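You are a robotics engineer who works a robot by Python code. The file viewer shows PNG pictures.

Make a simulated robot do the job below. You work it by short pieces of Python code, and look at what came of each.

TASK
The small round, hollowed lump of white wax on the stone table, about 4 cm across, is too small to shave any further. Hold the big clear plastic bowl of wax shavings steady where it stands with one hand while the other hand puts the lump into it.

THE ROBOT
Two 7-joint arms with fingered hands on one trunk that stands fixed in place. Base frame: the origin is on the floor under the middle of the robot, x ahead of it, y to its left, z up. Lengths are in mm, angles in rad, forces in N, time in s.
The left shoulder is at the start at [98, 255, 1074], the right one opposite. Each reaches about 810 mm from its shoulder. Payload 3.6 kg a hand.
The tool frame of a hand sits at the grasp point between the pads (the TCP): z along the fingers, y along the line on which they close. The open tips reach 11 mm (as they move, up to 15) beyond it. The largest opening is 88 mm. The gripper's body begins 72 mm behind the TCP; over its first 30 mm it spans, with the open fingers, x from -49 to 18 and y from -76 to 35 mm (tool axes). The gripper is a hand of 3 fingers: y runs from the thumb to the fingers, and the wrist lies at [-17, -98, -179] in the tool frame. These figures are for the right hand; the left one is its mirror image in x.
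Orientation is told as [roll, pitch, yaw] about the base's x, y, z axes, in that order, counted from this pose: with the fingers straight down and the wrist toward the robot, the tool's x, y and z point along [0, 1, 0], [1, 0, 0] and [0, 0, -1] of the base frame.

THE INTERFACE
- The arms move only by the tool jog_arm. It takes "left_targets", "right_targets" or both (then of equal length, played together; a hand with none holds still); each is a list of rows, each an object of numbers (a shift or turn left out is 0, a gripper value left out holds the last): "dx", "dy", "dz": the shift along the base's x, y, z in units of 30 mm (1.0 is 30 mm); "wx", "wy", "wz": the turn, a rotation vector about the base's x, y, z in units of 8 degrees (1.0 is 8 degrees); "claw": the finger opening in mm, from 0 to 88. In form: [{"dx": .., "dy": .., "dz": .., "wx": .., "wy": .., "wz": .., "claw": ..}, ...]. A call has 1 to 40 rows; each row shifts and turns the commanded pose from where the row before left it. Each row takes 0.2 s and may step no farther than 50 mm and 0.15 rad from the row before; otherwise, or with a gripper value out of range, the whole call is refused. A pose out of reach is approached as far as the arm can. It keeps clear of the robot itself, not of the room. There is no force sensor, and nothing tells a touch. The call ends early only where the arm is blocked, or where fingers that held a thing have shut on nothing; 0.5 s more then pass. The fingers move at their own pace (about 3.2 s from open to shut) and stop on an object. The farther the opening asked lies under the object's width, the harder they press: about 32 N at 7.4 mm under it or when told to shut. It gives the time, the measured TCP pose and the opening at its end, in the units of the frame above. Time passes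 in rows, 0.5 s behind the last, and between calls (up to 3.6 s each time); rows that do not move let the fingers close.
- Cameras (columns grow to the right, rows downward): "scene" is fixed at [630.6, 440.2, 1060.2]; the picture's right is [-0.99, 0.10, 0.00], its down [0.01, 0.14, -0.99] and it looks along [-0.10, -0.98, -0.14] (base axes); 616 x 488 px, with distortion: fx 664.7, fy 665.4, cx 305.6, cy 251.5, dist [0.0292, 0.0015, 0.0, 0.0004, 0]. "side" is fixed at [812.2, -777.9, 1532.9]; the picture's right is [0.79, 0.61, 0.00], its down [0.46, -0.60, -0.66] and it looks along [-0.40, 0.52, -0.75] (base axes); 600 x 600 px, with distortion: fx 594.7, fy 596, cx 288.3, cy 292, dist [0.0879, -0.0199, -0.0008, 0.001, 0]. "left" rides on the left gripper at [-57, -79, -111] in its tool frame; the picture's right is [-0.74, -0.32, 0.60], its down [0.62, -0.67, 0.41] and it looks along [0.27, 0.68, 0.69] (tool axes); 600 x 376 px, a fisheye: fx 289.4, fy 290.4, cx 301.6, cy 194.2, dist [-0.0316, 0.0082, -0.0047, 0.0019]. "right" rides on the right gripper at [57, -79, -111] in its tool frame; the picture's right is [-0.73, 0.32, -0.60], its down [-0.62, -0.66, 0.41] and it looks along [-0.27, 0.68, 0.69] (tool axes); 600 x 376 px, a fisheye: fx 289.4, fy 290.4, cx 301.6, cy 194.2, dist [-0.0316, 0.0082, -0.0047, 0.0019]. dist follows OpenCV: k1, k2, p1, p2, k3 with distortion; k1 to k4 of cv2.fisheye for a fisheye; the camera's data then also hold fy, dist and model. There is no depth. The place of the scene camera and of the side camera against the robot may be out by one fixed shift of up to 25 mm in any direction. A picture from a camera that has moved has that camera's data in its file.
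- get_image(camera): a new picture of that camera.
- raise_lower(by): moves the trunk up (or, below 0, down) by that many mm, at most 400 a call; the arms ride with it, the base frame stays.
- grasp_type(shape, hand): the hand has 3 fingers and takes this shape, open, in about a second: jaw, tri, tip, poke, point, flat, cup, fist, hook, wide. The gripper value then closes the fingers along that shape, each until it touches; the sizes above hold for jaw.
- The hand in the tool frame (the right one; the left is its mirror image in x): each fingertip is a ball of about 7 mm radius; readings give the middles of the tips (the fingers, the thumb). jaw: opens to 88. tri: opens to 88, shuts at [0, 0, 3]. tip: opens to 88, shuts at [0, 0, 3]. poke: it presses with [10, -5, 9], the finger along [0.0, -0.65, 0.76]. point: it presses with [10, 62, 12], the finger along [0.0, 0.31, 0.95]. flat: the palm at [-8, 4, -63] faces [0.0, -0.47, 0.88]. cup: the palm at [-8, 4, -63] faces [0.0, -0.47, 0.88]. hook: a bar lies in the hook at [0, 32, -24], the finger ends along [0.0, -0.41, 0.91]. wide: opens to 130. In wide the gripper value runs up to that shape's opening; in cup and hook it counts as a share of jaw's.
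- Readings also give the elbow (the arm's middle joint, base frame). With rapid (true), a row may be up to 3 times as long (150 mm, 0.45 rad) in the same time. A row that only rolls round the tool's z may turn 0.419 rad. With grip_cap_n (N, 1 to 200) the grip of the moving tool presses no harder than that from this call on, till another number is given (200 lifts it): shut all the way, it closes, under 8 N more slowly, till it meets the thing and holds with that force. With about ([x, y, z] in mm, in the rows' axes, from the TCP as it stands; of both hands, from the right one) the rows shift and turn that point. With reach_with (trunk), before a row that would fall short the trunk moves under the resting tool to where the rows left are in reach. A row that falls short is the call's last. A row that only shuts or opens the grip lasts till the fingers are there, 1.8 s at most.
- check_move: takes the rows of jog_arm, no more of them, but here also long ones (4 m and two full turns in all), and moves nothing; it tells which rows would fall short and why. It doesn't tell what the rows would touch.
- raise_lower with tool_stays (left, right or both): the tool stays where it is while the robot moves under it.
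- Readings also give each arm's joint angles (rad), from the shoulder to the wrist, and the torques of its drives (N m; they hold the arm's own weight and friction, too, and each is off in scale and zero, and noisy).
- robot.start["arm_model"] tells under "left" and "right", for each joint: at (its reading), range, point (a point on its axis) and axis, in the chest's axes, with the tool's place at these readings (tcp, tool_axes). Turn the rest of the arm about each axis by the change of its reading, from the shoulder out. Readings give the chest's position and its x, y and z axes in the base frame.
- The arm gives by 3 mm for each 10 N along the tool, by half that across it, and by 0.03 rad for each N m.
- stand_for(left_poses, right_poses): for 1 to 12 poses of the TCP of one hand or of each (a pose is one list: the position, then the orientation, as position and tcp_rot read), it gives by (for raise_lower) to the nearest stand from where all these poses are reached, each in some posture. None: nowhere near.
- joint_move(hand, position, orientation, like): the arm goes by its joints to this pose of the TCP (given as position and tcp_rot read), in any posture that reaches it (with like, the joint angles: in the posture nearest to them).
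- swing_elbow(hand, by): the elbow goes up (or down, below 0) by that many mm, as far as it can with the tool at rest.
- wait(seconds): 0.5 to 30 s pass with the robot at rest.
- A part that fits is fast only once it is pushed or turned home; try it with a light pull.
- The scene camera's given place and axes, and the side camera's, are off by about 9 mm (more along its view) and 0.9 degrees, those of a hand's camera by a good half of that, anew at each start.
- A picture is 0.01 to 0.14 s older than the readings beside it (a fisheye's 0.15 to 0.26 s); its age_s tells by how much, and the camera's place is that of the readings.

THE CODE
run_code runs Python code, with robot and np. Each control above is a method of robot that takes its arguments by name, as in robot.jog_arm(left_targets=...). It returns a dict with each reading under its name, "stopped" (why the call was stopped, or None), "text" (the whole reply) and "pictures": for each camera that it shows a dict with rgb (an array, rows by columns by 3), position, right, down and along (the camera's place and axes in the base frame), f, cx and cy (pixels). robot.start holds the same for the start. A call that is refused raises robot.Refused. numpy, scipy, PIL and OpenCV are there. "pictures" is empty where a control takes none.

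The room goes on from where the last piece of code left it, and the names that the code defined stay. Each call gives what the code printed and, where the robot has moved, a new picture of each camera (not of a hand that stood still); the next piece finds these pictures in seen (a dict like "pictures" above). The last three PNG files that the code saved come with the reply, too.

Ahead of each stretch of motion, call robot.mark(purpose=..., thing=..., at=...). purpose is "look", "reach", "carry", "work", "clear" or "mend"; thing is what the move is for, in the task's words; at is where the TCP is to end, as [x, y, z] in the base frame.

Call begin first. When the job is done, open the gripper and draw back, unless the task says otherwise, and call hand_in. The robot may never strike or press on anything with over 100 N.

Request:
begin()

```text
The code runs in /workdir/runs/start0.
time: 0.0
left_position: [476.9, -5.1, 1114.1]
left_tcp_rot: [0.001, 0.002, 0.0]
left_opening: 87.8
left_shape: jaw
left_fingertips: [[-10.1, 51.2, 2.7], [9.8, 50.5, 2.9], [0.3, -50.2, 1.0]]
left_joint angles: [2.037, 0.141, -1.107, 1.756, 1.232, -2.016, 1.447]
left_joint torques: [12.64, 1.53, 5.51, -1.28, -0.54, 0.19, 0.03]
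left_elbow: [396.7, 270.6, 1172.2]
right_position: [388.4, -439.5, 1077.8]
right_tcp_rot: [0.0, 0.002, 0.001]
right_opening: 87.8
right_shape: jaw
right_fingertips: [[9.9, 50.6, 3.7], [-9.7, 50.7, 3.0], [-0.1, -51.2, 0.7]]
right_joint angles: [0.236, 1.426, 0.815, 2.175, 1.583, -1.798, 0.508]
right_joint torques: [4.78, 10.19, 3.51, -0.88, -0.21, 0.58, -0.01]
right_elbow: [121.3, -567.0, 1050.0]
trunk travel left (down, up): [-219.0, 538.0]
chest position: [82.8, -0.8, 1075.8]
chest axes: [[0.9783, 0.0001, -0.207], [0.0002, 1.0, 0.0013], [0.207, -0.0014, 0.9783]]
at 0 s; pictures: scene, right, left, side
```

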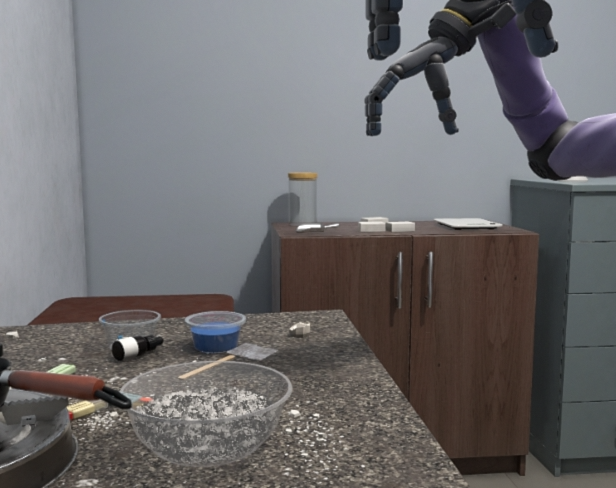

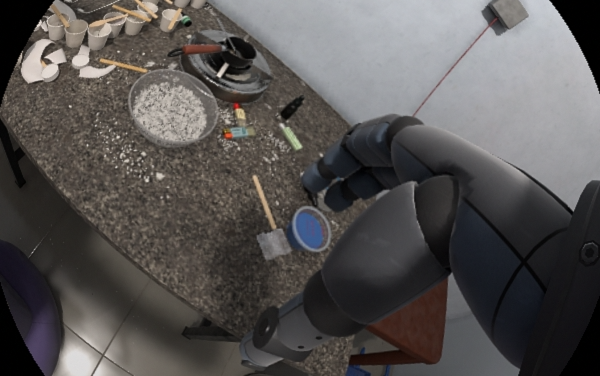

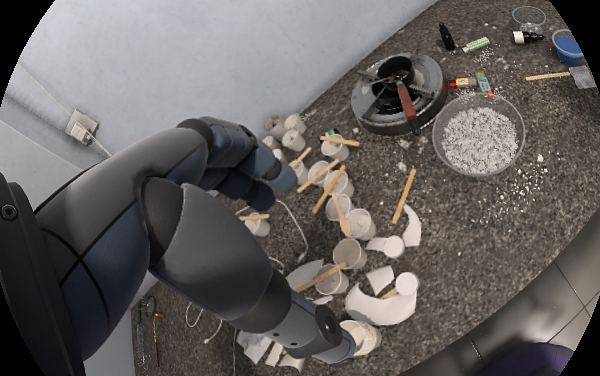

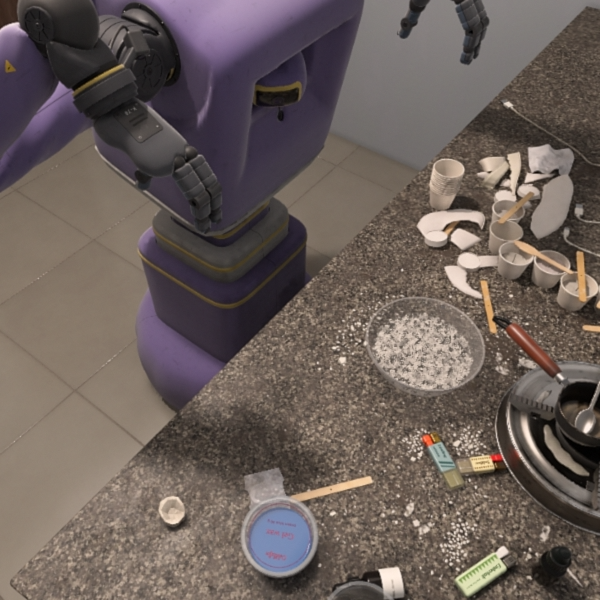

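```python
import cv2, json
from PIL import Image
print(robot.start.keys())
P=robot.start['pictures']
for k,v in P.items():
    print(k,{a:(b if a!='rgb' else b.shape) for a,b in v.items()})
print(robot.start['arm_model'])
def crop(pic,x0,y0,x1,y1,s,name):
    im=Image.fromarray(np.asarray(pic['rgb']).astype(np.uint8)).crop((x0,y0,x1,y1)).resize((int((x1-x0)*s),int((y1-y0)*s)),Image.BICUBIC)
    im.save(name); return im
crop(P['side'],130,470,230,560,9,'a.png')
crop(P['scene'],260,295,350,360,10,'b.png')
crop(P['side'],330,260,560,430,4,'c.png')
```

```text
dict_keys(['stopped', 'text', 'time', 'left_position', 'left_tcp_rot', 'left_opening', 'left_shape', 'left_fingertips', 'left_joint angles', 'left_joint torques', 'left_elbow', 'right_position', 'right_tcp_rot', 'right_opening', 'right_shape', 'right_fingertips', 'right_joint angles', 'right_joint torques', 'right_elbow', 'trunk travel left (down, up)', 'chest position', 'chest axes', 'pictures', 'arm_model'])
scene {'position': array([ 630.6,  440.2, 1060.2]), 'right': array([-0.9945,  0.1048,  0.    ]), 'down': array([ 0.0147,  0.1396, -0.9901]), 'along': array([-0.1038, -0.9846, -0.1404]), 'f': 664.7, 'cx': 305.6, 'cy': 251.5, 'fy': 665.4, 'dist': array([0.0292, 0.0015, 0.    , 0.0004, 0.    ]), 'model': 'radial', 'age_s': 0.047, 'rgb': (488, 616, 3)}
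right {'position': array([ 309.4, -380.4, 1190.5]), 'right': array([ 0.3211, -0.7344,  0.5979]), 'down': array([-0.6641, -0.6248, -0.4107]), 'along': array([ 0.6752, -0.2652, -0.6884]), 'f': 289.4, 'cx': 301.6, 'cy': 194.2, 'fy': 290.4, 'dist': array([-0.0316,  0.0082, -0.0047,  0.0019]), 'model': 'fisheye', 'age_s': 0.206, 'rgb': (376, 600, 3)}
left {'position': array([ 397.6,  -63. , 1225.8]), 'right': array([-0.3191, -0.7336, -0.6001]), 'down': array([-0.6659,  0.624 , -0.4088]), 'along': array([ 0.6743,  0.2693, -0.6876]), 'f': 289.4, 'cx': 301.6, 'cy': 194.2, 'fy': 290.4, 'dist': array([-0.0316,  0.0082, -0.0047,  0.0019]), 'model': 'fisheye', 'age_s': 0.214, 'rgb': (376, 600, 3)}
side {'position': array([ 812.2, -777.9, 1532.9]), 'right': array([0.7919, 0.6106, 0.    ]), 'down': array([ 0.4593, -0.5957, -0.659 ]), 'along': array([-0.4024,  0.5219, -0.7522]), 'f': 594.7, 'cx': 288.3, 'cy': 292.0, 'fy': 596.0, 'dist': array([ 0.0879, -0.0199, -0.0008,  0.001 ,  0.    ]), 'model': 'radial', 'age_s': 0.043, 'rgb': (600, 600, 3)}
{'left': {'at': [2.03767, 0.1405, -1.10671, 1.75563, 1.23308, -2.01551, 1.44758], 'range': [[-1.15192, 2.96706], [-0.40143, 2.56563], [-2.56563, 2.56563], [0.03491, 2.51327], [-2.86234, 2.86234], [-2.00713, 2.00713], [-3.00197, 3.00197]], 'point': [[16.2, 188.0, 0.1], [16.2, 256.1, 0.0], [98.8, 269.2, 42.0], [288.9, 274.1, 153.3], [290.5, 190.8, 202.4], [241.2, 15.4, 274.2], [282.7, 15.4, 238.2]], 'axis': [[-0.0003, -1.0, 0.0013], [-0.4532, 0.0013, 0.8914], [-0.8827, -0.1404, -0.4485], [0.461, -0.4444, -0.7681], [0.252, 0.8955, -0.3668], [-0.65, -0.1241, -0.7497], [-0.7556, 0.0006, 0.6551]], 'slides': [False, False, False, False, False, False, False], 'tcp': [374.3, -1.5, 119.7], 'tool_axes': [[-0.0004, 1.0, -0.0013], [0.9779, 0.0006, 0.2092],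 [0.2092, -0.0012, -0.9779]]}, 'right': {'at': [0.23614, 1.42558, 0.81594, 2.17468, 1.58249, -1.79769, 0.50807], 'range': [[-1.15192, 2.96706], [-0.40143, 2.56563], [-2.56563, 2.56563], [0.03491, 2.51327], [-2.86234, 2.86234], [-2.00713, 2.00713], [-3.00197, 3.00197]], 'point': [[16.1, -185.1, 0.6], [16.1, -253.2, 0.7], [19.3, -345.8, -12.4], [41.1, -565.0, -17.6], [85.9, -546.6, 66.1], [161.8, -453.4, 220.6], [203.4, -453.5, 184.6]], 'axis': [[-0.0003, -1.0, 0.0013], [-0.9714, 0.0, -0.2373], [0.0341, -0.9897, -0.1393], [-0.8685, -0.0983, 0.4859], [0.3877, 0.476, 0.7893], [0.319, -0.8727, 0.3696], [0.7555, -0.0014, -0.6552]], 'slides': [False, False, False, False, False, False, False], 'tcp': [294.9, -437.0, 66.1], 'tool_axes': [[-0.0002, 1.0, -0.0024], [0.9779, 0.0007, 0.209], [0.209, -0.0023, -0.9779]]}}
at 0 s; pictures: a.png, b.png, c.png
```

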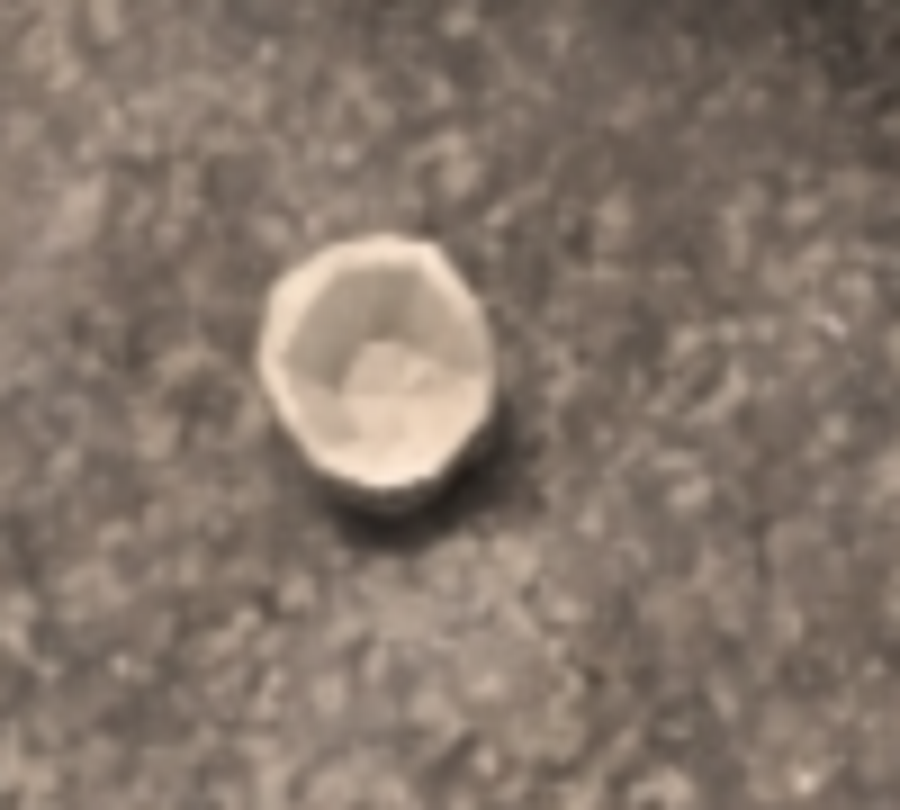

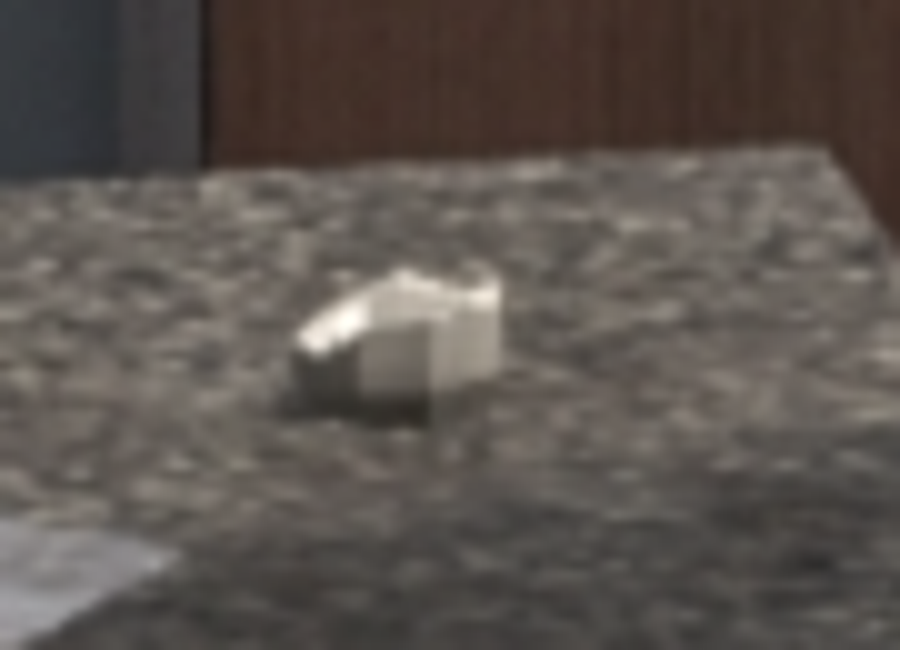

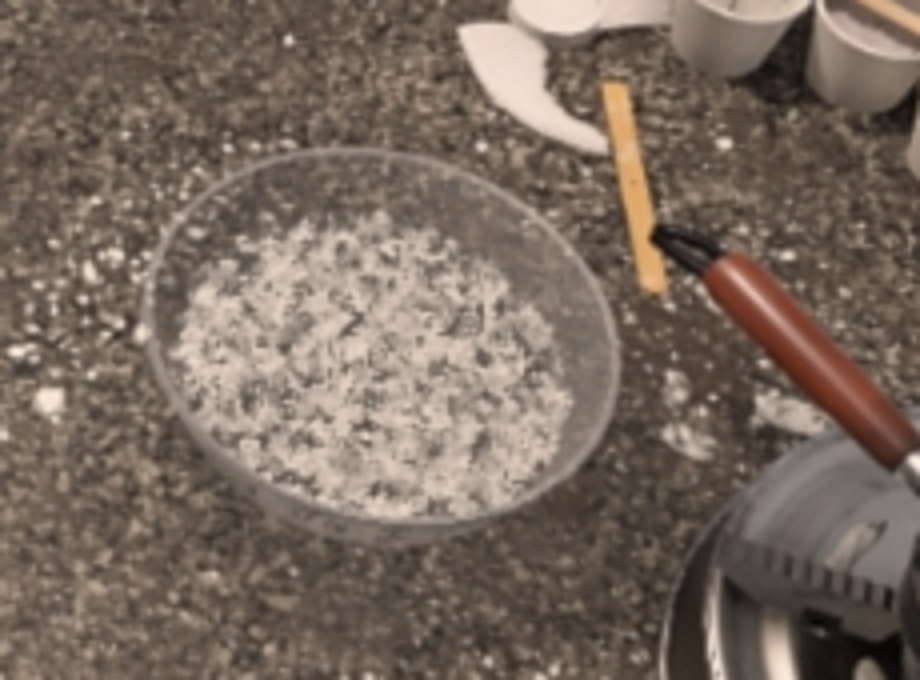

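```python
def KD(p): return np.array([[p['f'],0,p['cx']],[0,p['fy'],p['cy']],[0,0,1.]]), np.array(p['dist'],float)
def Rc(p): return np.array([p['right'],p['down'],p['along']],float)
def ray(p,uv):
    K,D=KD(p); a=np.array(uv,float).reshape(-1,1,2)
    n=(cv2.fisheye.undistortPoints(a,K,D) if p['model']=='fisheye' else cv2.undistortPoints(a,K,D)).reshape(-1,2)
    d=np.c_[n,np.ones(len(n))]@Rc(p); d/=np.linalg.norm(d,axis=1)[:,None]
    return d[0] if np.ndim(uv)==1 else d
def proj(p,X):
    K,D=KD(p); Y=(np.array(X,float).reshape(-1,3)-p['position'])@Rc(p).T
    if p['model']=='fisheye':
        r=np.hypot(Y[:,0],Y[:,1]); th=np.arctan2(r,Y[:,2]); td=th*(1+D[0]*th**2+D[1]*th**4+D[2]*th**6+D[3]*th**8)
        u=np.c_[K[0,0]*td*Y[:,0]/r+K[0,2],K[1,1]*td*Y[:,1]/r+K[1,2]]
    else: u=cv2.projectPoints(Y.reshape(-1,1,3),np.zeros(3),np.zeros(3),K,D)[0].reshape(-1,2)
    return u[0] if np.ndim(X)==1 else u
def onz(p,uv,z):
    d=ray(p,uv); t=(z-p['position'][2])/d[...,2]
    return p['position']+d*(t[...,None] if np.ndim(t) else t)
def tri(obs):
    A=np.zeros((3,3));b=np.zeros(3)
    for p,uv in obs:
        d=ray(p,uv);M=np.eye(3)-np.outer(d,d);A+=M;b+=M@p['position']
    X=np.linalg.solve(A,b)
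    return X,[np.round(proj(p,X)-uv,1) for p,uv in obs]
np.set_printoptions(precision=1,suppress=True)
print(tri([(P['side'],(171.5,511)),(P['scene'],(299.5,329))]))
crop(P['scene'],100,330,330,488,4,'a.png')
crop(P['left'],380,20,600,230,4.5,'b.png')
crop(P['right'],90,20,340,270,4,'c.png')
```

```text
(array([ 522.1, -635.7,  778.5]), [array([3.3, 3.2]), array([ 3.2, -1.3])])
at 0 s; pictures: a.png, b.png, c.png
```

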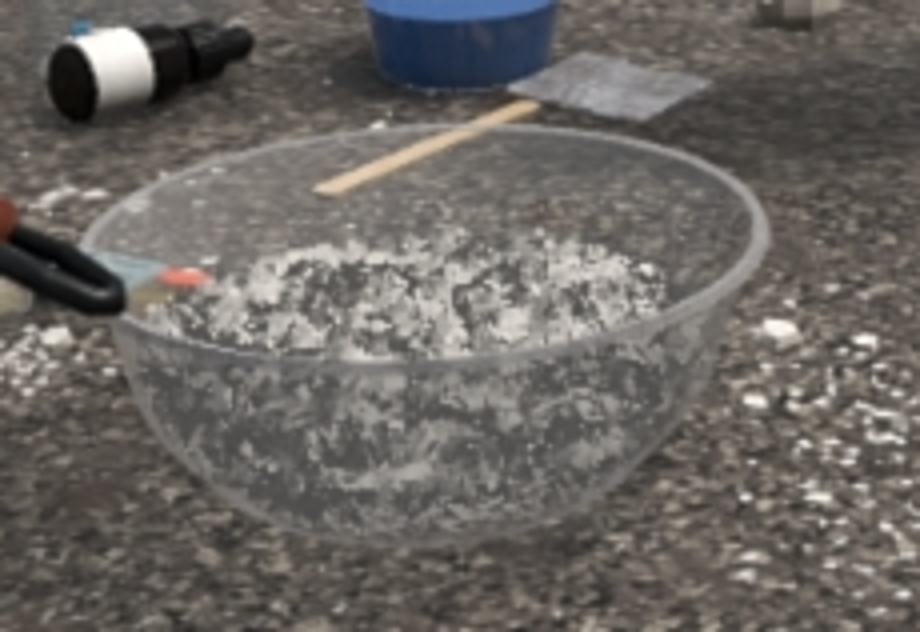

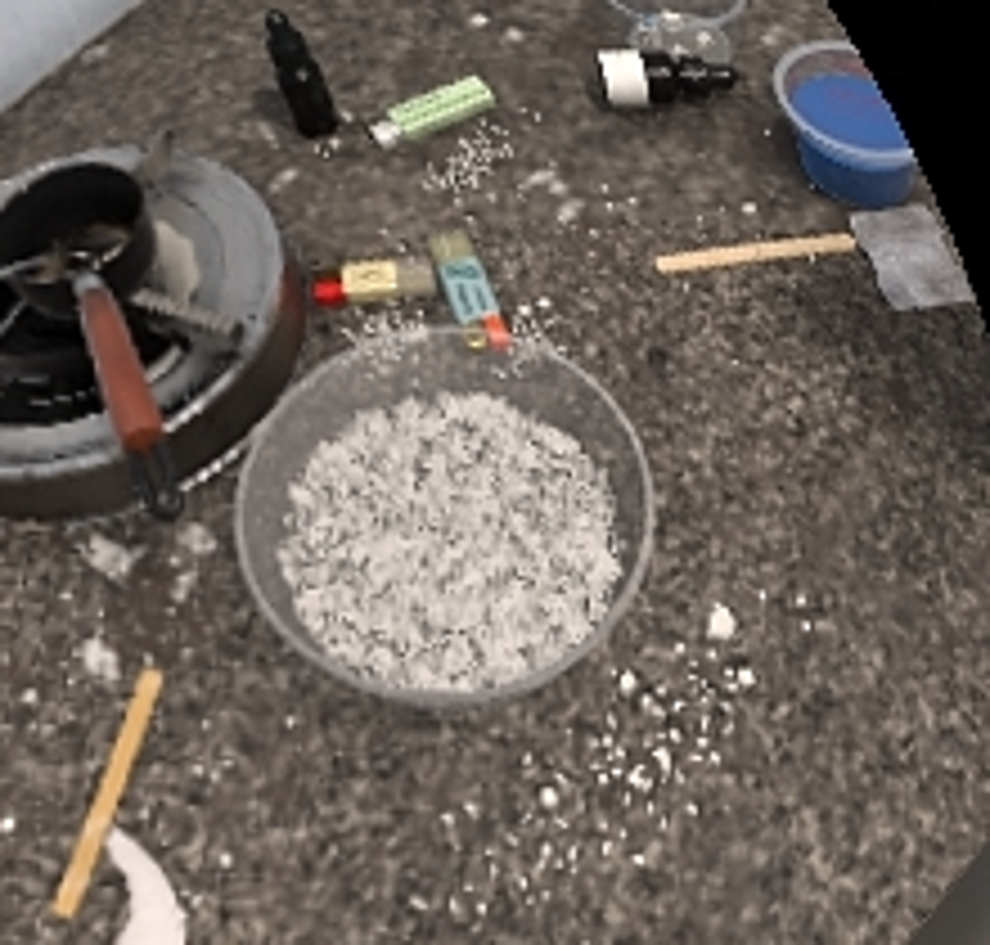

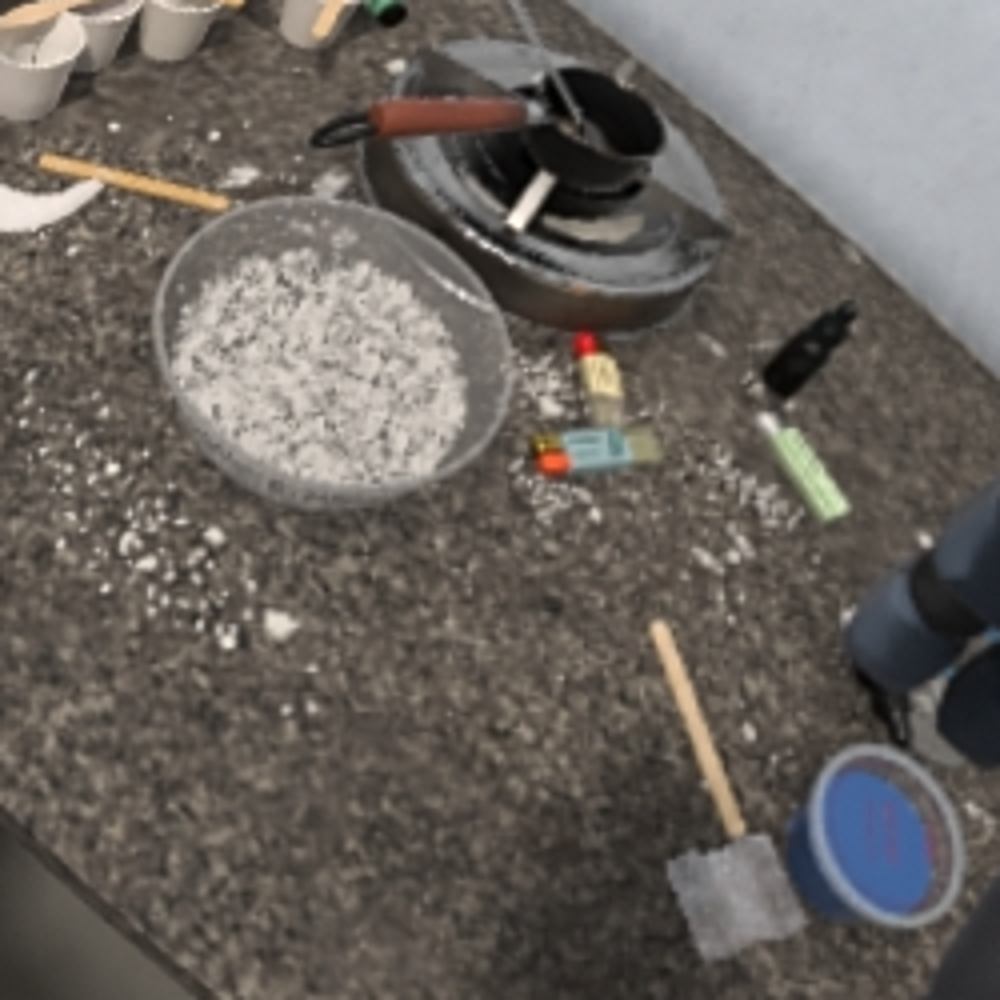

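```python
crop(P['side'],230,410,560,600,3,'a.png')
crop(P['scene'],340,0,480,150,6,'b.png')
im=Image.new('RGB',(1200,700))
im.paste(crop(P['side'],380,0,500,90,5,'t.png'),(0,0)); im.paste(crop(P['side'],120,130,240,250,5,'t.png'),(600,0)); 
import os; os.remove('t.png')
im.save('c.png')
from scipy.spatial.transform import Rotation as Ro
R0=np.array([[0,1,0],[1,0,0],[0,0,-1.]]).T
def Rt(rpy): return Ro.from_euler('xyz',rpy).as_matrix()@R0
def tips(r,h): return np.array(r[h+'_position'])+np.array(r[h+'_fingertips'])@Rt(r[h+'_tcp_rot']).T
for h in ['left','right']:
    T=tips(robot.start,h); print(h,T)
    for c in ['side','scene',h]: print(c,proj(P[c],T))
```

```text
left [[ 528.1  -15.2 1111.3]
 [ 527.4    4.7 1111.1]
 [ 426.7   -4.8 1113.2]]
side [[464.4  67. ]
 [470.7  60.9]
 [403.9  41.3]]
scene [[385.6  80.8]
 [393.5  77.6]
 [536.7  77.3]]
left [[288.8 177.7]
 [266.9 198.4]
 [337.6 340.2]]
right [[ 439.  -429.5 1074. ]
 [ 439.1 -449.1 1074.7]
 [ 337.2 -439.7 1077.2]]
side [[215.4 224.5]
 [203.6 233.5]
 [145.4 191.1]]
scene [[381.3 146.4]
 [378.  146.1]
 [454.3 144.1]]
right [[314.5 182.2]
 [337.1 201. ]
 [266.4 344.5]]
at 0 s; pictures: a.png, b.png, c.png
```

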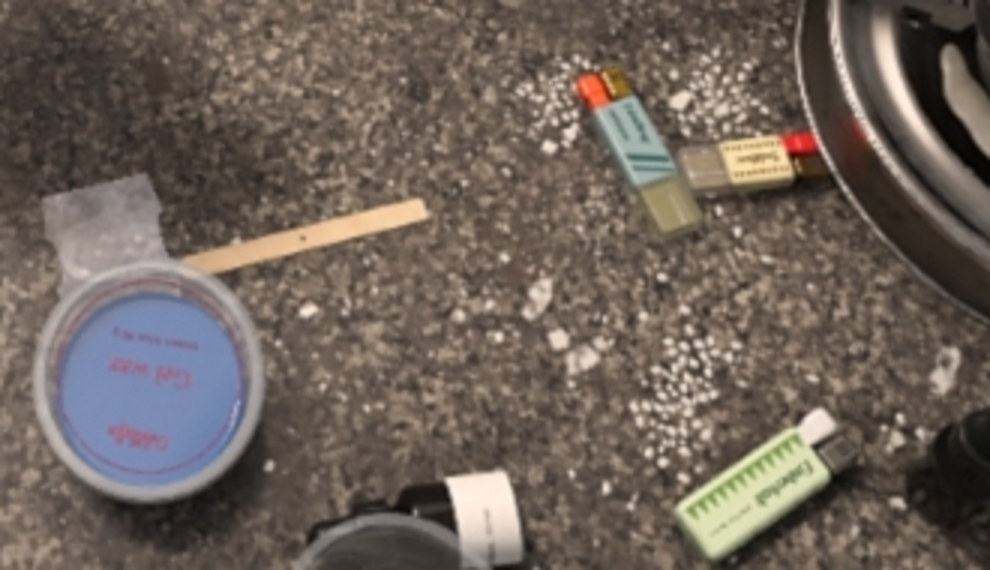

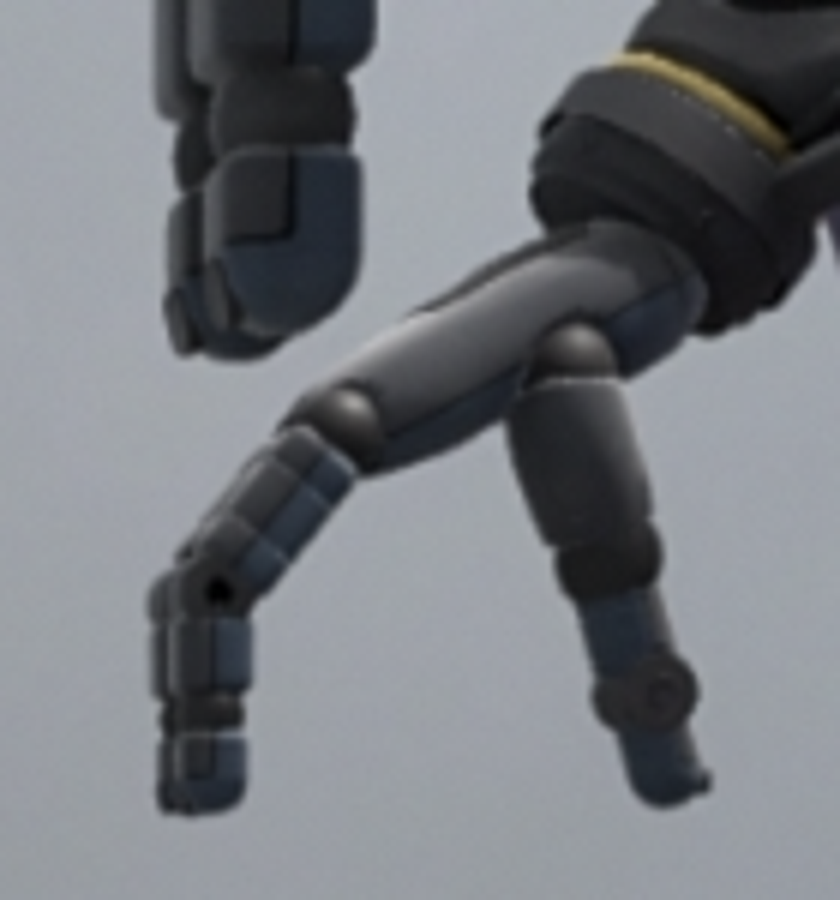

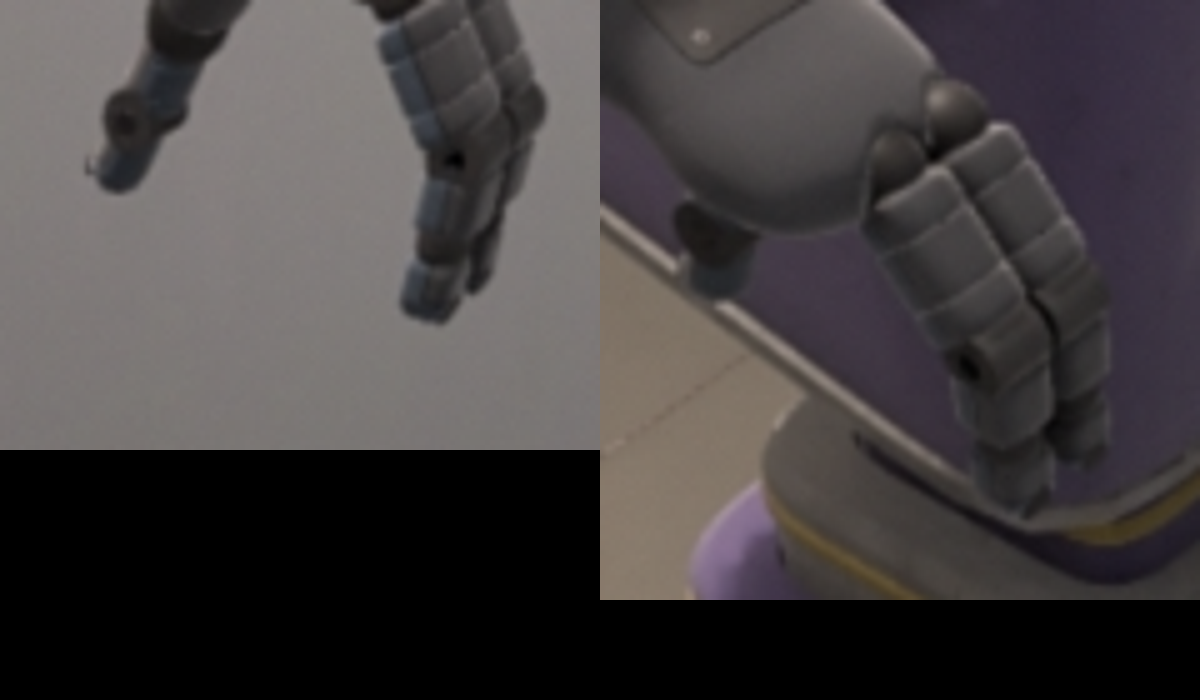

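```python
from scipy.optimize import least_squares
def cp(x0,y0,s): return lambda X,Y:(x0+X/s-.5,y0+Y/s-.5)
L=cp(380,20,4.5);Rr=cp(90,20,4);S1=cp(330,260,4);S2=cp(230,410,3);C1=cp(100,330,4);C2=cp(340,0,6);S3=cp(380,0,5);S4=cp(0,130,5)
views={k:(k,P[k]) for k in P}
feat={ # name: (height above table or None, obs)
'stickA':(2,{'left':L(659,264),'right':Rr(658,622),'side':S2(427,208),'scene':C1(316,191)}),
'crumb':(3,{'left':L(721,621),'right':Rr(281,624),'side':S1(48,402),'scene':C1(780,330)}),
'stickB1':(2,{'left':L(151,671),'side':S1(655,292)}),
'stickB2':(None,{'left':L(63,915),'right':Rr(40,160),'side':S1(614,83)}),
'orange':(None,{'left':L(496,332),'right':Rr(553,462),'side':S2(592,91),'scene':C1(185,277)}),
'red':(None,{'left':L(328,292),'right':Rr(586,345),'side':S2(800,143)}),
'green':(None,{'left':L(384,131),'right':Rr(768,423),'side':S2(818,426)}),
'crumb2':(1,{'left':L(749,208),'right':Rr(749,732),'side':S2(308,311),'scene':C1(379,124)}),
'handle':(None,{'left':L(168,512),'right':Rr(315,140),'side':S1(655,234),'scene':C1(118,300)}),
'foil1':(None,{'left':L(896,309),'right':Rr(668,863),'side':S2(146,174),'scene':C1(644,121)}),
'foil2':(None,{'right':Rr(707,961),'side':S2(43,197),'scene':C1(711,83)}),
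'lump':(None,{'side':(171.5,510.5),'scene':(299.5,328.5)}),
}
TL=tips(robot.start,'left');TR=tips(robot.start,'right')
known=[('scene',TL[0],C2(240,298)),('scene',TL[1],C2(285,271)),('scene',TR[0],C2(210,782)),('scene',TR[2],C2(665,775)),
('side',TL[2],S3(118,172)),('side',TL[0],S3(428,299)),('side',TR[1],S4(1010,487)),('side',TR[0],S4(1078,442)),('side',TR[2],S4(718,272))]
rim={'side':[S1(*a) for a in [(148,310),(175,225),(250,170),(340,151),(450,172),(540,228),(595,295),(614,365),(595,435),(530,492),(410,524),(300,503),(210,445),(165,380)]],
'scene':[C1(*a) for a in [(85,245),(150,188),(280,143),(430,128),(560,131),(680,158),(745,200),(762,235),(735,283),(640,328),(520,352),(400,362),(280,358),(170,338)]],
'left':[L(*a) for a in [(239,515),(262,430),(340,355),(450,328),(560,360),(630,435),(652,510),(630,595),(560,665),(450,698),(350,675),(270,600)]],
'right':[Rr(*a) for a in [(158,325),(180,255),(240,210),(310,199),(400,222),(470,275),(508,350),(500,410),(450,468),(350,492),(260,463),(185,395)]]}
cams=['scene','side','left','right']
def corr(p,cam,x):
    i=cams.index(cam); t=x[6*i:6*i+3]; w=x[6*i+3:6*i+6]
    q=dict(p); R=Rc(p)
    q['position']=p['position']+t@R+(x[24:27] if i<2 else 0)
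    R2=Ro.from_rotvec(np.radians(w)).as_matrix()@R
    q['right'],q['down'],q['along']=R2
    return q
def solve(x0=None):
    names=list(feat)
    def res(x):
        V={k:corr(p,c,x) for k,(c,p) in views.items()}
        r=[]
        for i in range(4):
            s=1 if i<2 else .55
            r+=list(x[6*i:6*i+3]/(np.array([5,5,8])*s))+list(x[6*i+3:6*i+6]/(.55*s))
        r+=list(x[24:27]/14)
        zt=x[27]
        for j,n in enumerate(names):
            X=x[32+3*j:35+3*j];h,o=feat[n]
            if h is not None: r.append((X[2]-zt-h)/1.)
            for k,uv in o.items(): r+=list((proj(V[k],X)-uv)/(.6 if n!='lump' else 1.5))
        for k,X,uv in known: r+=list((proj(V[k],X)-uv)/1.5)
        c=x[28:31];rad=x[31]
        for k,uv in rim.items():
            Q=onz(V[k],np.array(uv),c[2]); d=Q-c; d=c+d/np.linalg.norm(d,axis=1)[:,None]*rad
            a=np.arctan2(d[:,1]-c[1],d[:,0]-c[0]); d2=c+rad*np.c_[np.cos(a+.01),np.sin(a+.01),0*a]
            u=proj(V[k],d);t=proj(V[k],d2)-u;t/=np.linalg.norm(t,axis=1)[:,None]
            e=np.array(uv)-u; r+=list((e[:,0]*t[:,1]-e[:,1]*t[:,0])/.7)
        return np.array(r)
    x=np.zeros(32+3*len(names));x[27]=750;x[28:32]=[650,-250,820,90]
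    for j,n in enumerate(names): x[32+3*j:35+3*j]=tri([(views[k][1],uv) for k,uv in feat[n][1].items()])[0]
    s=least_squares(res,x,loss='soft_l1');x=s.x
    sd=np.sqrt(np.diag(np.linalg.inv(s.jac.T@s.jac)))
    print('rms',np.sqrt(np.mean(s.fun**2)),'max',np.abs(s.fun).max())
    print(np.round(x[:24].reshape(4,6),2).tolist(),x[24:27]);print('table',x[27],sd[27],'rim',x[28:32],sd[28:32])
    for j,n in enumerate(names): print(n,x[32+3*j:35+3*j],sd[32+3*j:35+3*j])
    return x
X=solve()
```

```text
rms 0.5716044534198033 max 2.3298867475369445
[[2.06, 2.15, 17.23, 0.43, -0.56, 0.51], [3.33, -1.2, -1.87, 0.08, -0.02, -0.06], [-0.01, 1.88, 2.5, 0.06, -0.18, -0.24], [-1.93, 2.27, 3.64, -0.15, 0.07, 0.25]] [ -1.7  -2.4 -10.1]
table 747.652342840793 2.6784662362773517 rim [ 649.2 -236.   807.6   84.7] [1.5 1.9 2.3 0.5]
stickA [ 692.9 -438.1  749.5] [1.9 1.9 2.7]
crumb [ 552.6 -303.3  750.6] [1.5 1.8 2.6]
stickB1 [ 715.8 -108.8  749.7] [2.  2.6 2.8]
stickB2 [652.1 -14.8 749.7] [2.  3.  3.3]
orange [ 724.1 -345.1  755.9] [1.9 2.  2.8]
red [ 810.  -309.7  754.5] [2.3 2.2 3. ]
green [ 866.6 -420.1  755.4] [2.7 2.1 3.1]
crumb2 [ 676.5 -508.1  748.9] [2.  1.9 2.7]
handle [ 713.5 -149.1  825.8] [1.7 2.3 2.4]
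foil1 [ 583.1 -503.2  750.1] [1.8 1.9 2.7]
foil2 [ 554.3 -540.8  751.9] [1.8 2.  2.7]
lump [ 512.4 -634.1  758.9] [2.4 2.8 3.4]
at 0 s; pictures: none, as the robot has not moved
```

```python
V={k:corr(p,c,X) for k,(c,p) in views.items()}
A=cp(130,470,9)
out=[A(*a) for a in [(258,360),(272,288),(335,243),(385,233),(438,243),(487,315),(496,400),(440,472),(380,490),(318,465)]]
o=onz(V['side'],np.array(out),764);print(o,o.mean(0))
B=cp(260,295,10)
for a in [(295,345),(298,400),(360,400),(365,422),(432,425),(432,400),(432,320),(400,270),(500,280),(500,375)]:
    d=ray(V['scene'],B(*a)); p=V['scene']['position']
    print(a,p+d*(-634-p[1])/d[1],p+d*(-616-p[1])/d[1])
# bowl profile from the silhouette in the scene view
c=X[28:31]
def draw(p,curves,box,s,name):
    x0,y0,x1,y1=box
    im=np.array(Image.fromarray(np.asarray(p['rgb']).astype(np.uint8)).crop(box).resize((int((x1-x0)*s),int((y1-y0)*s)),Image.BICUBIC))
    for pts,col in curves:
        u=(proj(p,np.array(pts).reshape(-1,3))+.5-[x0,y0])*s
        for q in u: cv2.circle(im,(int(round(q[0])),int(round(q[1]))),2 if len(u)<10 else 1,col,-1)
    if name: Image.fromarray(im).save(name)
    return im
def circ(c,r,z,n=90): 
    a=np.linspace(0,2*np.pi,n,endpoint=False); return np.c_[c[0]+r*np.cos(a),c[1]+r*np.sin(a),z+0*a]
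cur=[(circ(c,84.7,807.6),(255,0,0)),(circ(c,78,793),(0,255,0)),(circ(c,70,780),(0,255,255)),(circ(c,58,764),(255,255,0)),(circ(c,38,748),(255,0,255))]
draw(V['scene'],cur,(100,330,330,488),5,'a.png')
draw(V['side'],cur,(350,280,510,410),6,'b.png')
draw(V['left'],cur,(420,80,540,190),8,'c.png');
```

```text
[[ 500.2 -644.4  764. ]
 [ 494.3 -636.1  764. ]
 [ 496.8 -626.1  764. ]
 [ 501.5 -620.8  764. ]
 [ 508.6 -617.2  764. ]
 [ 521.5 -620.4  764. ]
 [ 531.  -628.2  764. ]
 [ 531.7 -639.9  764. ]
 [ 526.8 -646.7  764. ]
 [ 517.5 -649.5  764. ]] [ 513.  -632.9  764. ]
(295, 345) [ 529.3 -634.   758.5] [ 531.  -616.   763.4]
(298, 400) [ 528.8 -634.   749.2] [ 530.4 -616.   754.3]
(360, 400) [ 518.6 -634.   749. ] [ 520.4 -616.   754.1]
(365, 422) [ 517.7 -634.   745.3] [ 519.5 -616.   750.4]
(432, 425) [ 506.6 -634.   744.5] [ 508.6 -616.   749.7]
(432, 400) [ 506.6 -634.   748.8] [ 508.7 -616.   753.8]
(432, 320) [ 506.8 -634.   762.3] [ 508.8 -616.   767.1]
(400, 270) [ 512.1 -634.   770.8] [ 514.1 -616.   775.5]
(500, 280) [ 495.6 -634.   768.8] [ 497.8 -616.   773.5]
(500, 375) [ 495.4 -634.   752.7] [ 497.6 -616.   757.7]
at 0 s; pictures: a.png, b.png, c.png
```

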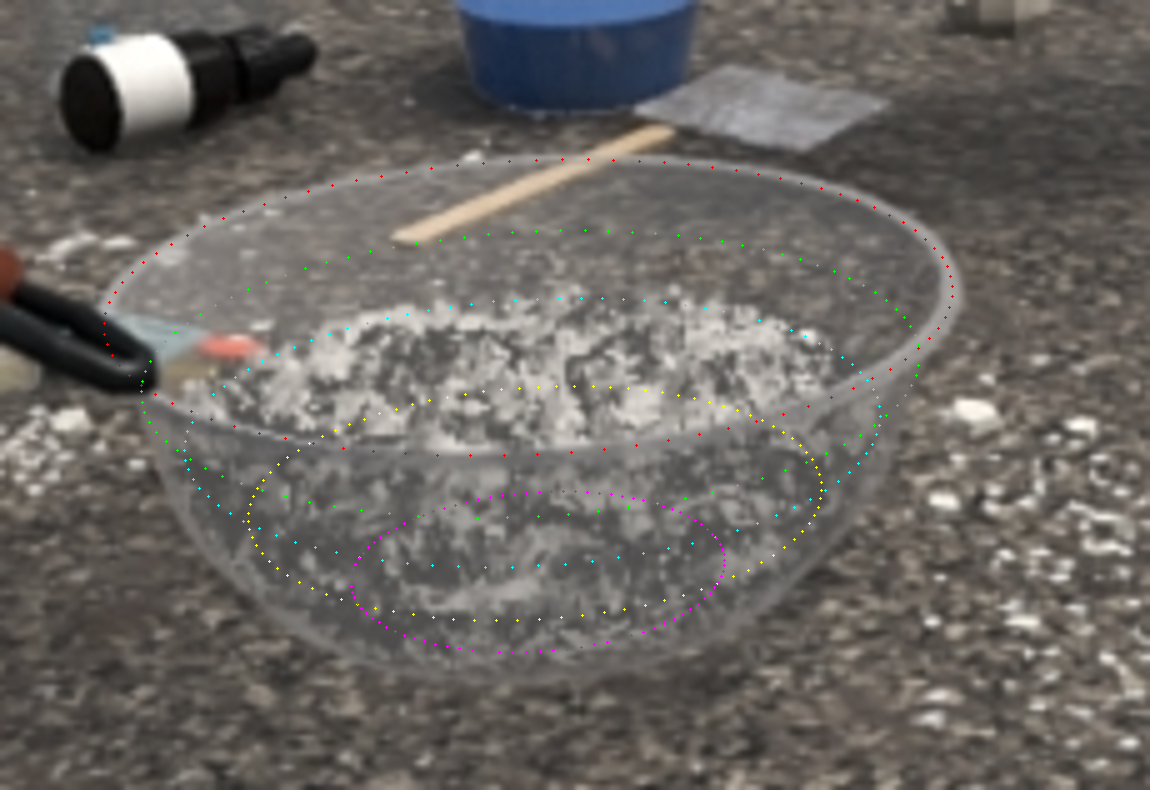

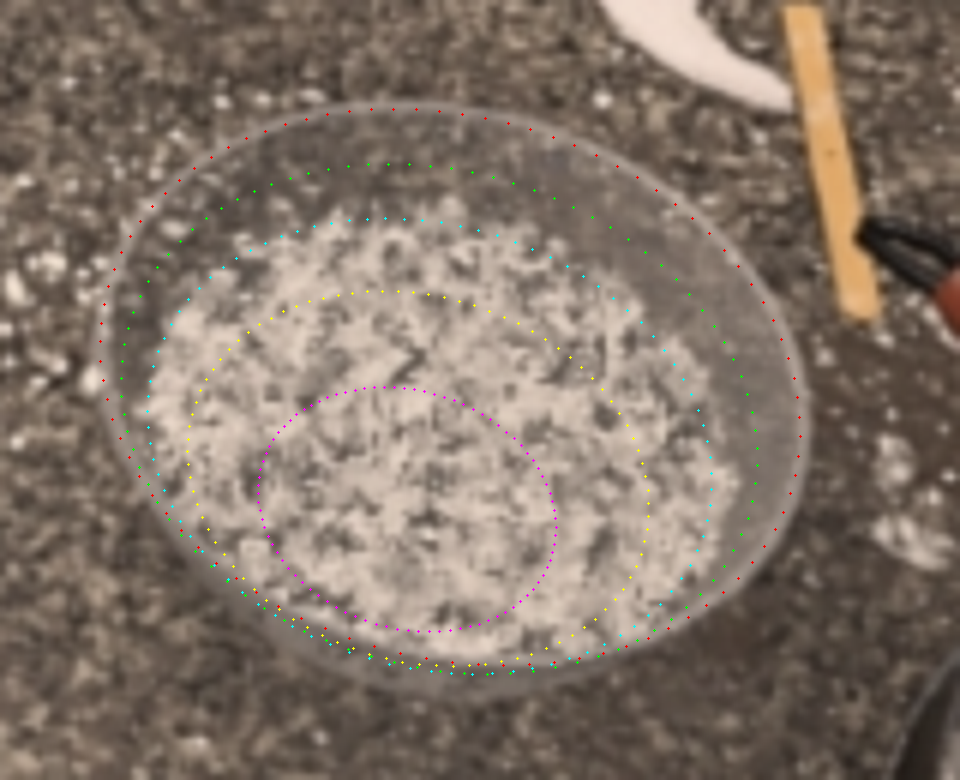

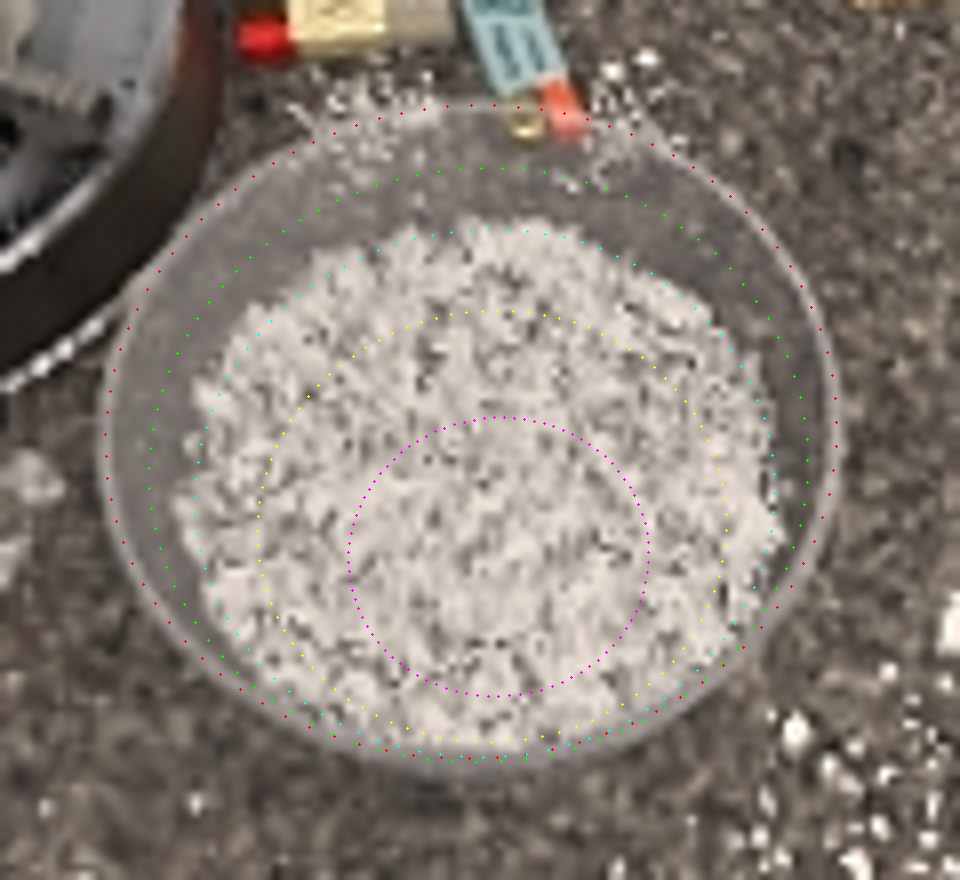

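```python
cur_r=robot.start
cmd={h:(np.array(cur_r[h+'_position'],float),Rt(cur_r[h+'_tcp_rot'])) for h in ['left','right']}
def Rd(r,p,y): return Rt(np.radians([r,p,y]))
def ease(n):
    t=np.arange(1,n+1)/n; return t*t*(3-2*t)
def bez(pts,s):
    q=[np.array(p,float) for p in pts]
    while len(q)>1: q=[a*(1-s)+b*s for a,b in zip(q[:-1],q[1:])]
    return q[0]
def path(start,ctrl,R1,n,claw=None):
    p0,Ra=start; w=Ro.from_matrix(R1@Ra.T).as_rotvec(); rows=[];pp=p0;ps=0
    for s in ease(n):
        p=bez([p0]+list(ctrl),s); d=(p-pp)/30; a=np.degrees(w*(s-ps))/8
        row=dict(dx=d[0],dy=d[1],dz=d[2],wx=a[0],wy=a[1],wz=a[2]); row={k:float(v) for k,v in row.items()}
        if claw is not None: row['claw']=float(claw)
        rows.append(row);pp=p;ps=s
    return rows
az=np.radians(122); RL=Rd(0,-15,122-180)
GL=np.array([c[0]+80.5*np.cos(az),c[1]+80.5*np.sin(az),798]); PL=GL-RL[:,2]*50
RR=Rd(0,0,0); GR=np.array([513.5,-633.5,765]); PR=GR+[0,0,55]
print(GL,PL)
lrows=path(cmd['left'],[PL-RL[:,2]*110,PL],RL,14,40); rrows=path(cmd['right'],[PR+[0,0,110],PR],RR,14,64)
print(max(np.linalg.norm([r['dx'],r['dy'],r['dz']])*30 for r in lrows+rrows),max(np.linalg.norm([r['wx'],r['wy'],r['wz']])*8 for r in lrows))
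l2=path((PL,RL),[GL],RL,4);r2=path((PR,RR),[GR],RR,4)
RB=Rd(0,0,30);DB=np.array([654,-244,800.])
r3=path((GR,RR),[GR+[0,0,150],DB+[0,0,150],DB],RB,16)
print(robot.check_move(left_targets=lrows+l2+[{'dx':0}]*16,right_targets=rrows+r2+r3)['text'])
```

```text
[ 606.5 -167.7  798. ] [ 599.6 -156.7  846.3]
41.54556091098277 6.361248141526969
every row is in reach
left fingertips at the last pose, as now bent (base frame): [[624.0, -214.0, 810.0], [641.0, -203.0, 810.0], [580.0, -125.0, 785.0]]
right fingertips at the last pose, as now bent (base frame): [[691.0, -209.0, 798.0], [701.0, -227.0, 798.0], [608.0, -269.0, 800.0]]
at 0 s; pictures: scene, side
```

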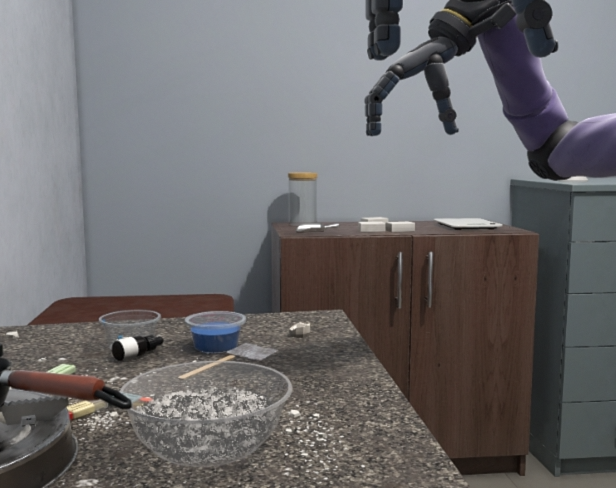

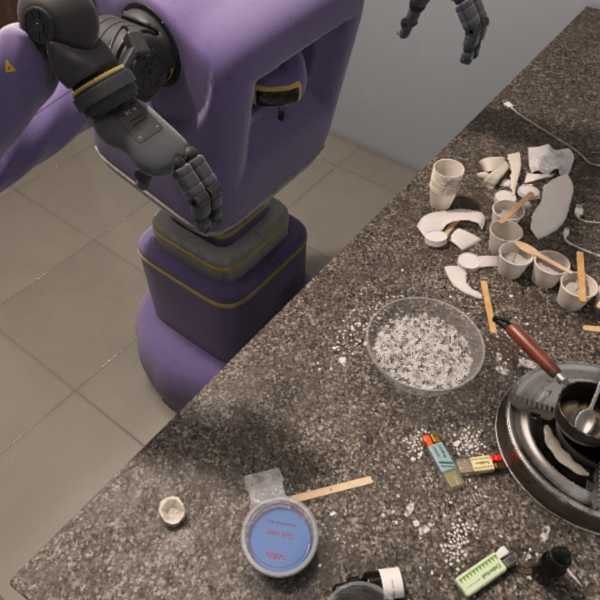

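```python
b=onz(V['side'],(441,201),748); d=ray(V['side'],(448,168)); p=V['side']['position']
top=p+d*np.linalg.norm((b-p)[:2])/np.linalg.norm(d[:2]); print('cup stack',b,top)
assert top[2]<870
robot.mark(purpose='reach',thing='big clear plastic bowl (left hand) and lump of white wax (right hand)',at=[float(v) for v in GL])
r=robot.jog_arm(left_targets=lrows,right_targets=rrows);print(r['text'])
cmd={'left':(PL,RL),'right':(PR,RR)};r1=r
```

```text
cup stack [493.2 133.  748. ] [490.8 132.1 827. ]
time: 4.0
left_position: [599.7, -156.1, 847.1]
left_tcp_rot: [-0.004, -0.258, -1.016]
left_opening: 38.6
left_shape: jaw
left_fingertips: [[-9.2, 27.4, 4.0], [9.7, 27.0, 3.8], [-0.3, -27.8, 2.2]]
left_joint angles: [1.581, 0.024, -1.536, 1.229, 1.129, -0.649, 0.318]
left_joint torques: [16.08, -0.09, 6.34, 1.15, -0.26, 0.59, 0.05]
left_elbow: [408.5, 232.6, 1012.2]
right_position: [512.2, -631.9, 820.5]
right_tcp_rot: [0.002, 0.003, 0.001]
right_opening: 65.6
right_shape: jaw
right_fingertips: [[10.4, 38.2, 4.5], [-9.1, 39.1, 3.7], [0.8, -40.8, 3.4]]
right_joint angles: [0.33, 1.25, 0.073, 1.335, 1.381, -1.059, -0.283]
right_joint torques: [6.82, 12.48, 5.19, 2.1, 0.14, 0.66, 0.0]
right_elbow: [140.1, -551.4, 985.4]
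left joints allow a turn about the tool's z of: [0.873, -1.571]
right joints allow a turn about the tool's z of: [2.793, -0.873]
trunk travel left (down, up): [-219.0, 538.0]
chest position: [82.1, -1.8, 1078.3]
chest axes: [[0.9781, 0.0004, -0.2079], [0.0, 1.0, 0.0018], [0.2079, -0.0018, 0.9781]]
at 4 s; pictures: scene, right, left, side
```

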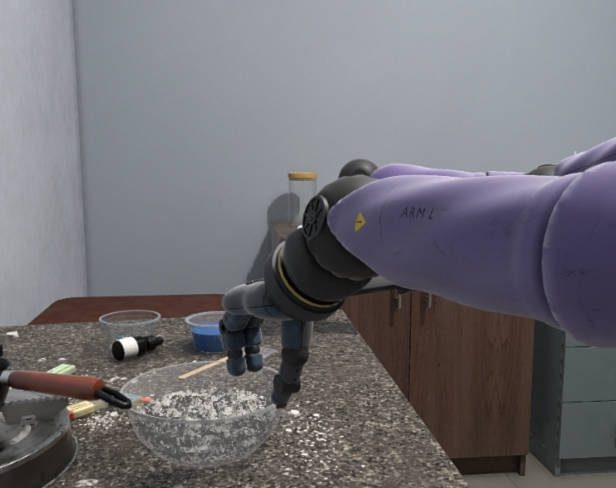

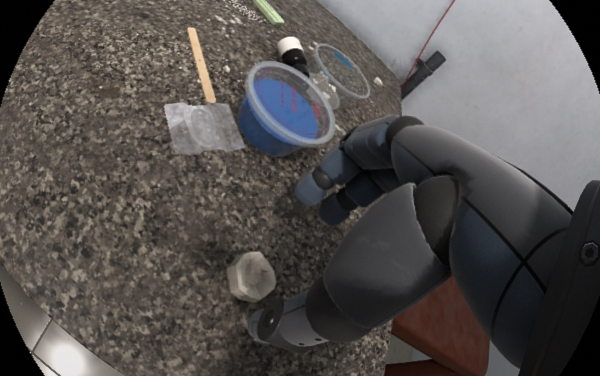

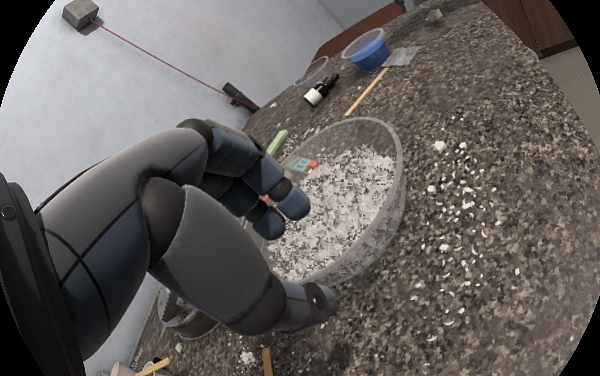

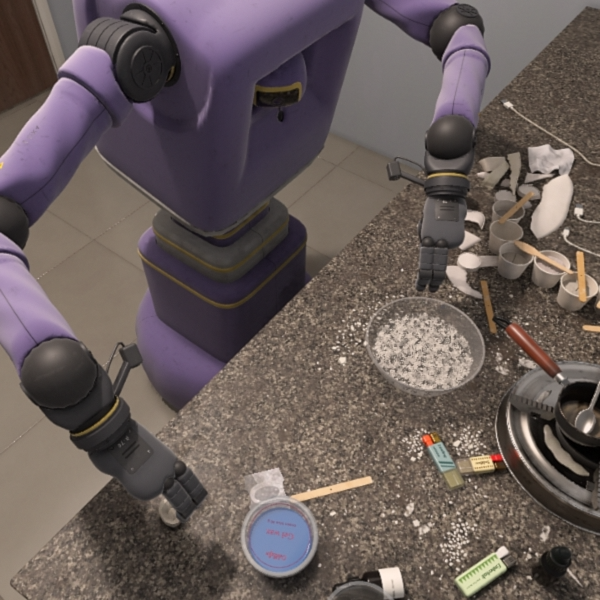

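```python
Q=dict(seen)
for k in Q: views[k+'2']=(k,Q[k])
V={k:corr(p,cc,X) for k,(cc,p) in views.items()}
F=X[32:].reshape(-1,3)
draw(V['right2'],[(F[:9],(255,0,0)),(F[9:],(255,0,0)),(o[:9],(0,255,0)),(tips(r1,'right'),(255,255,0))],(150,10,370,360),3.5,'a.png')
draw(V['left2'],[(F[:9],(255,0,0)),(F[9:],(255,0,0)),(circ(c,84.7,807.6),(255,0,0)),(tips(r1,'left'),(255,255,0))],(230,0,480,376),3.5,'b.png')
draw(V['right2'],[(o[:9],(0,255,0))],(210,235,300,325),10,'c.png');
```

```text
at 4 s; pictures: a.png, b.png, c.png
```

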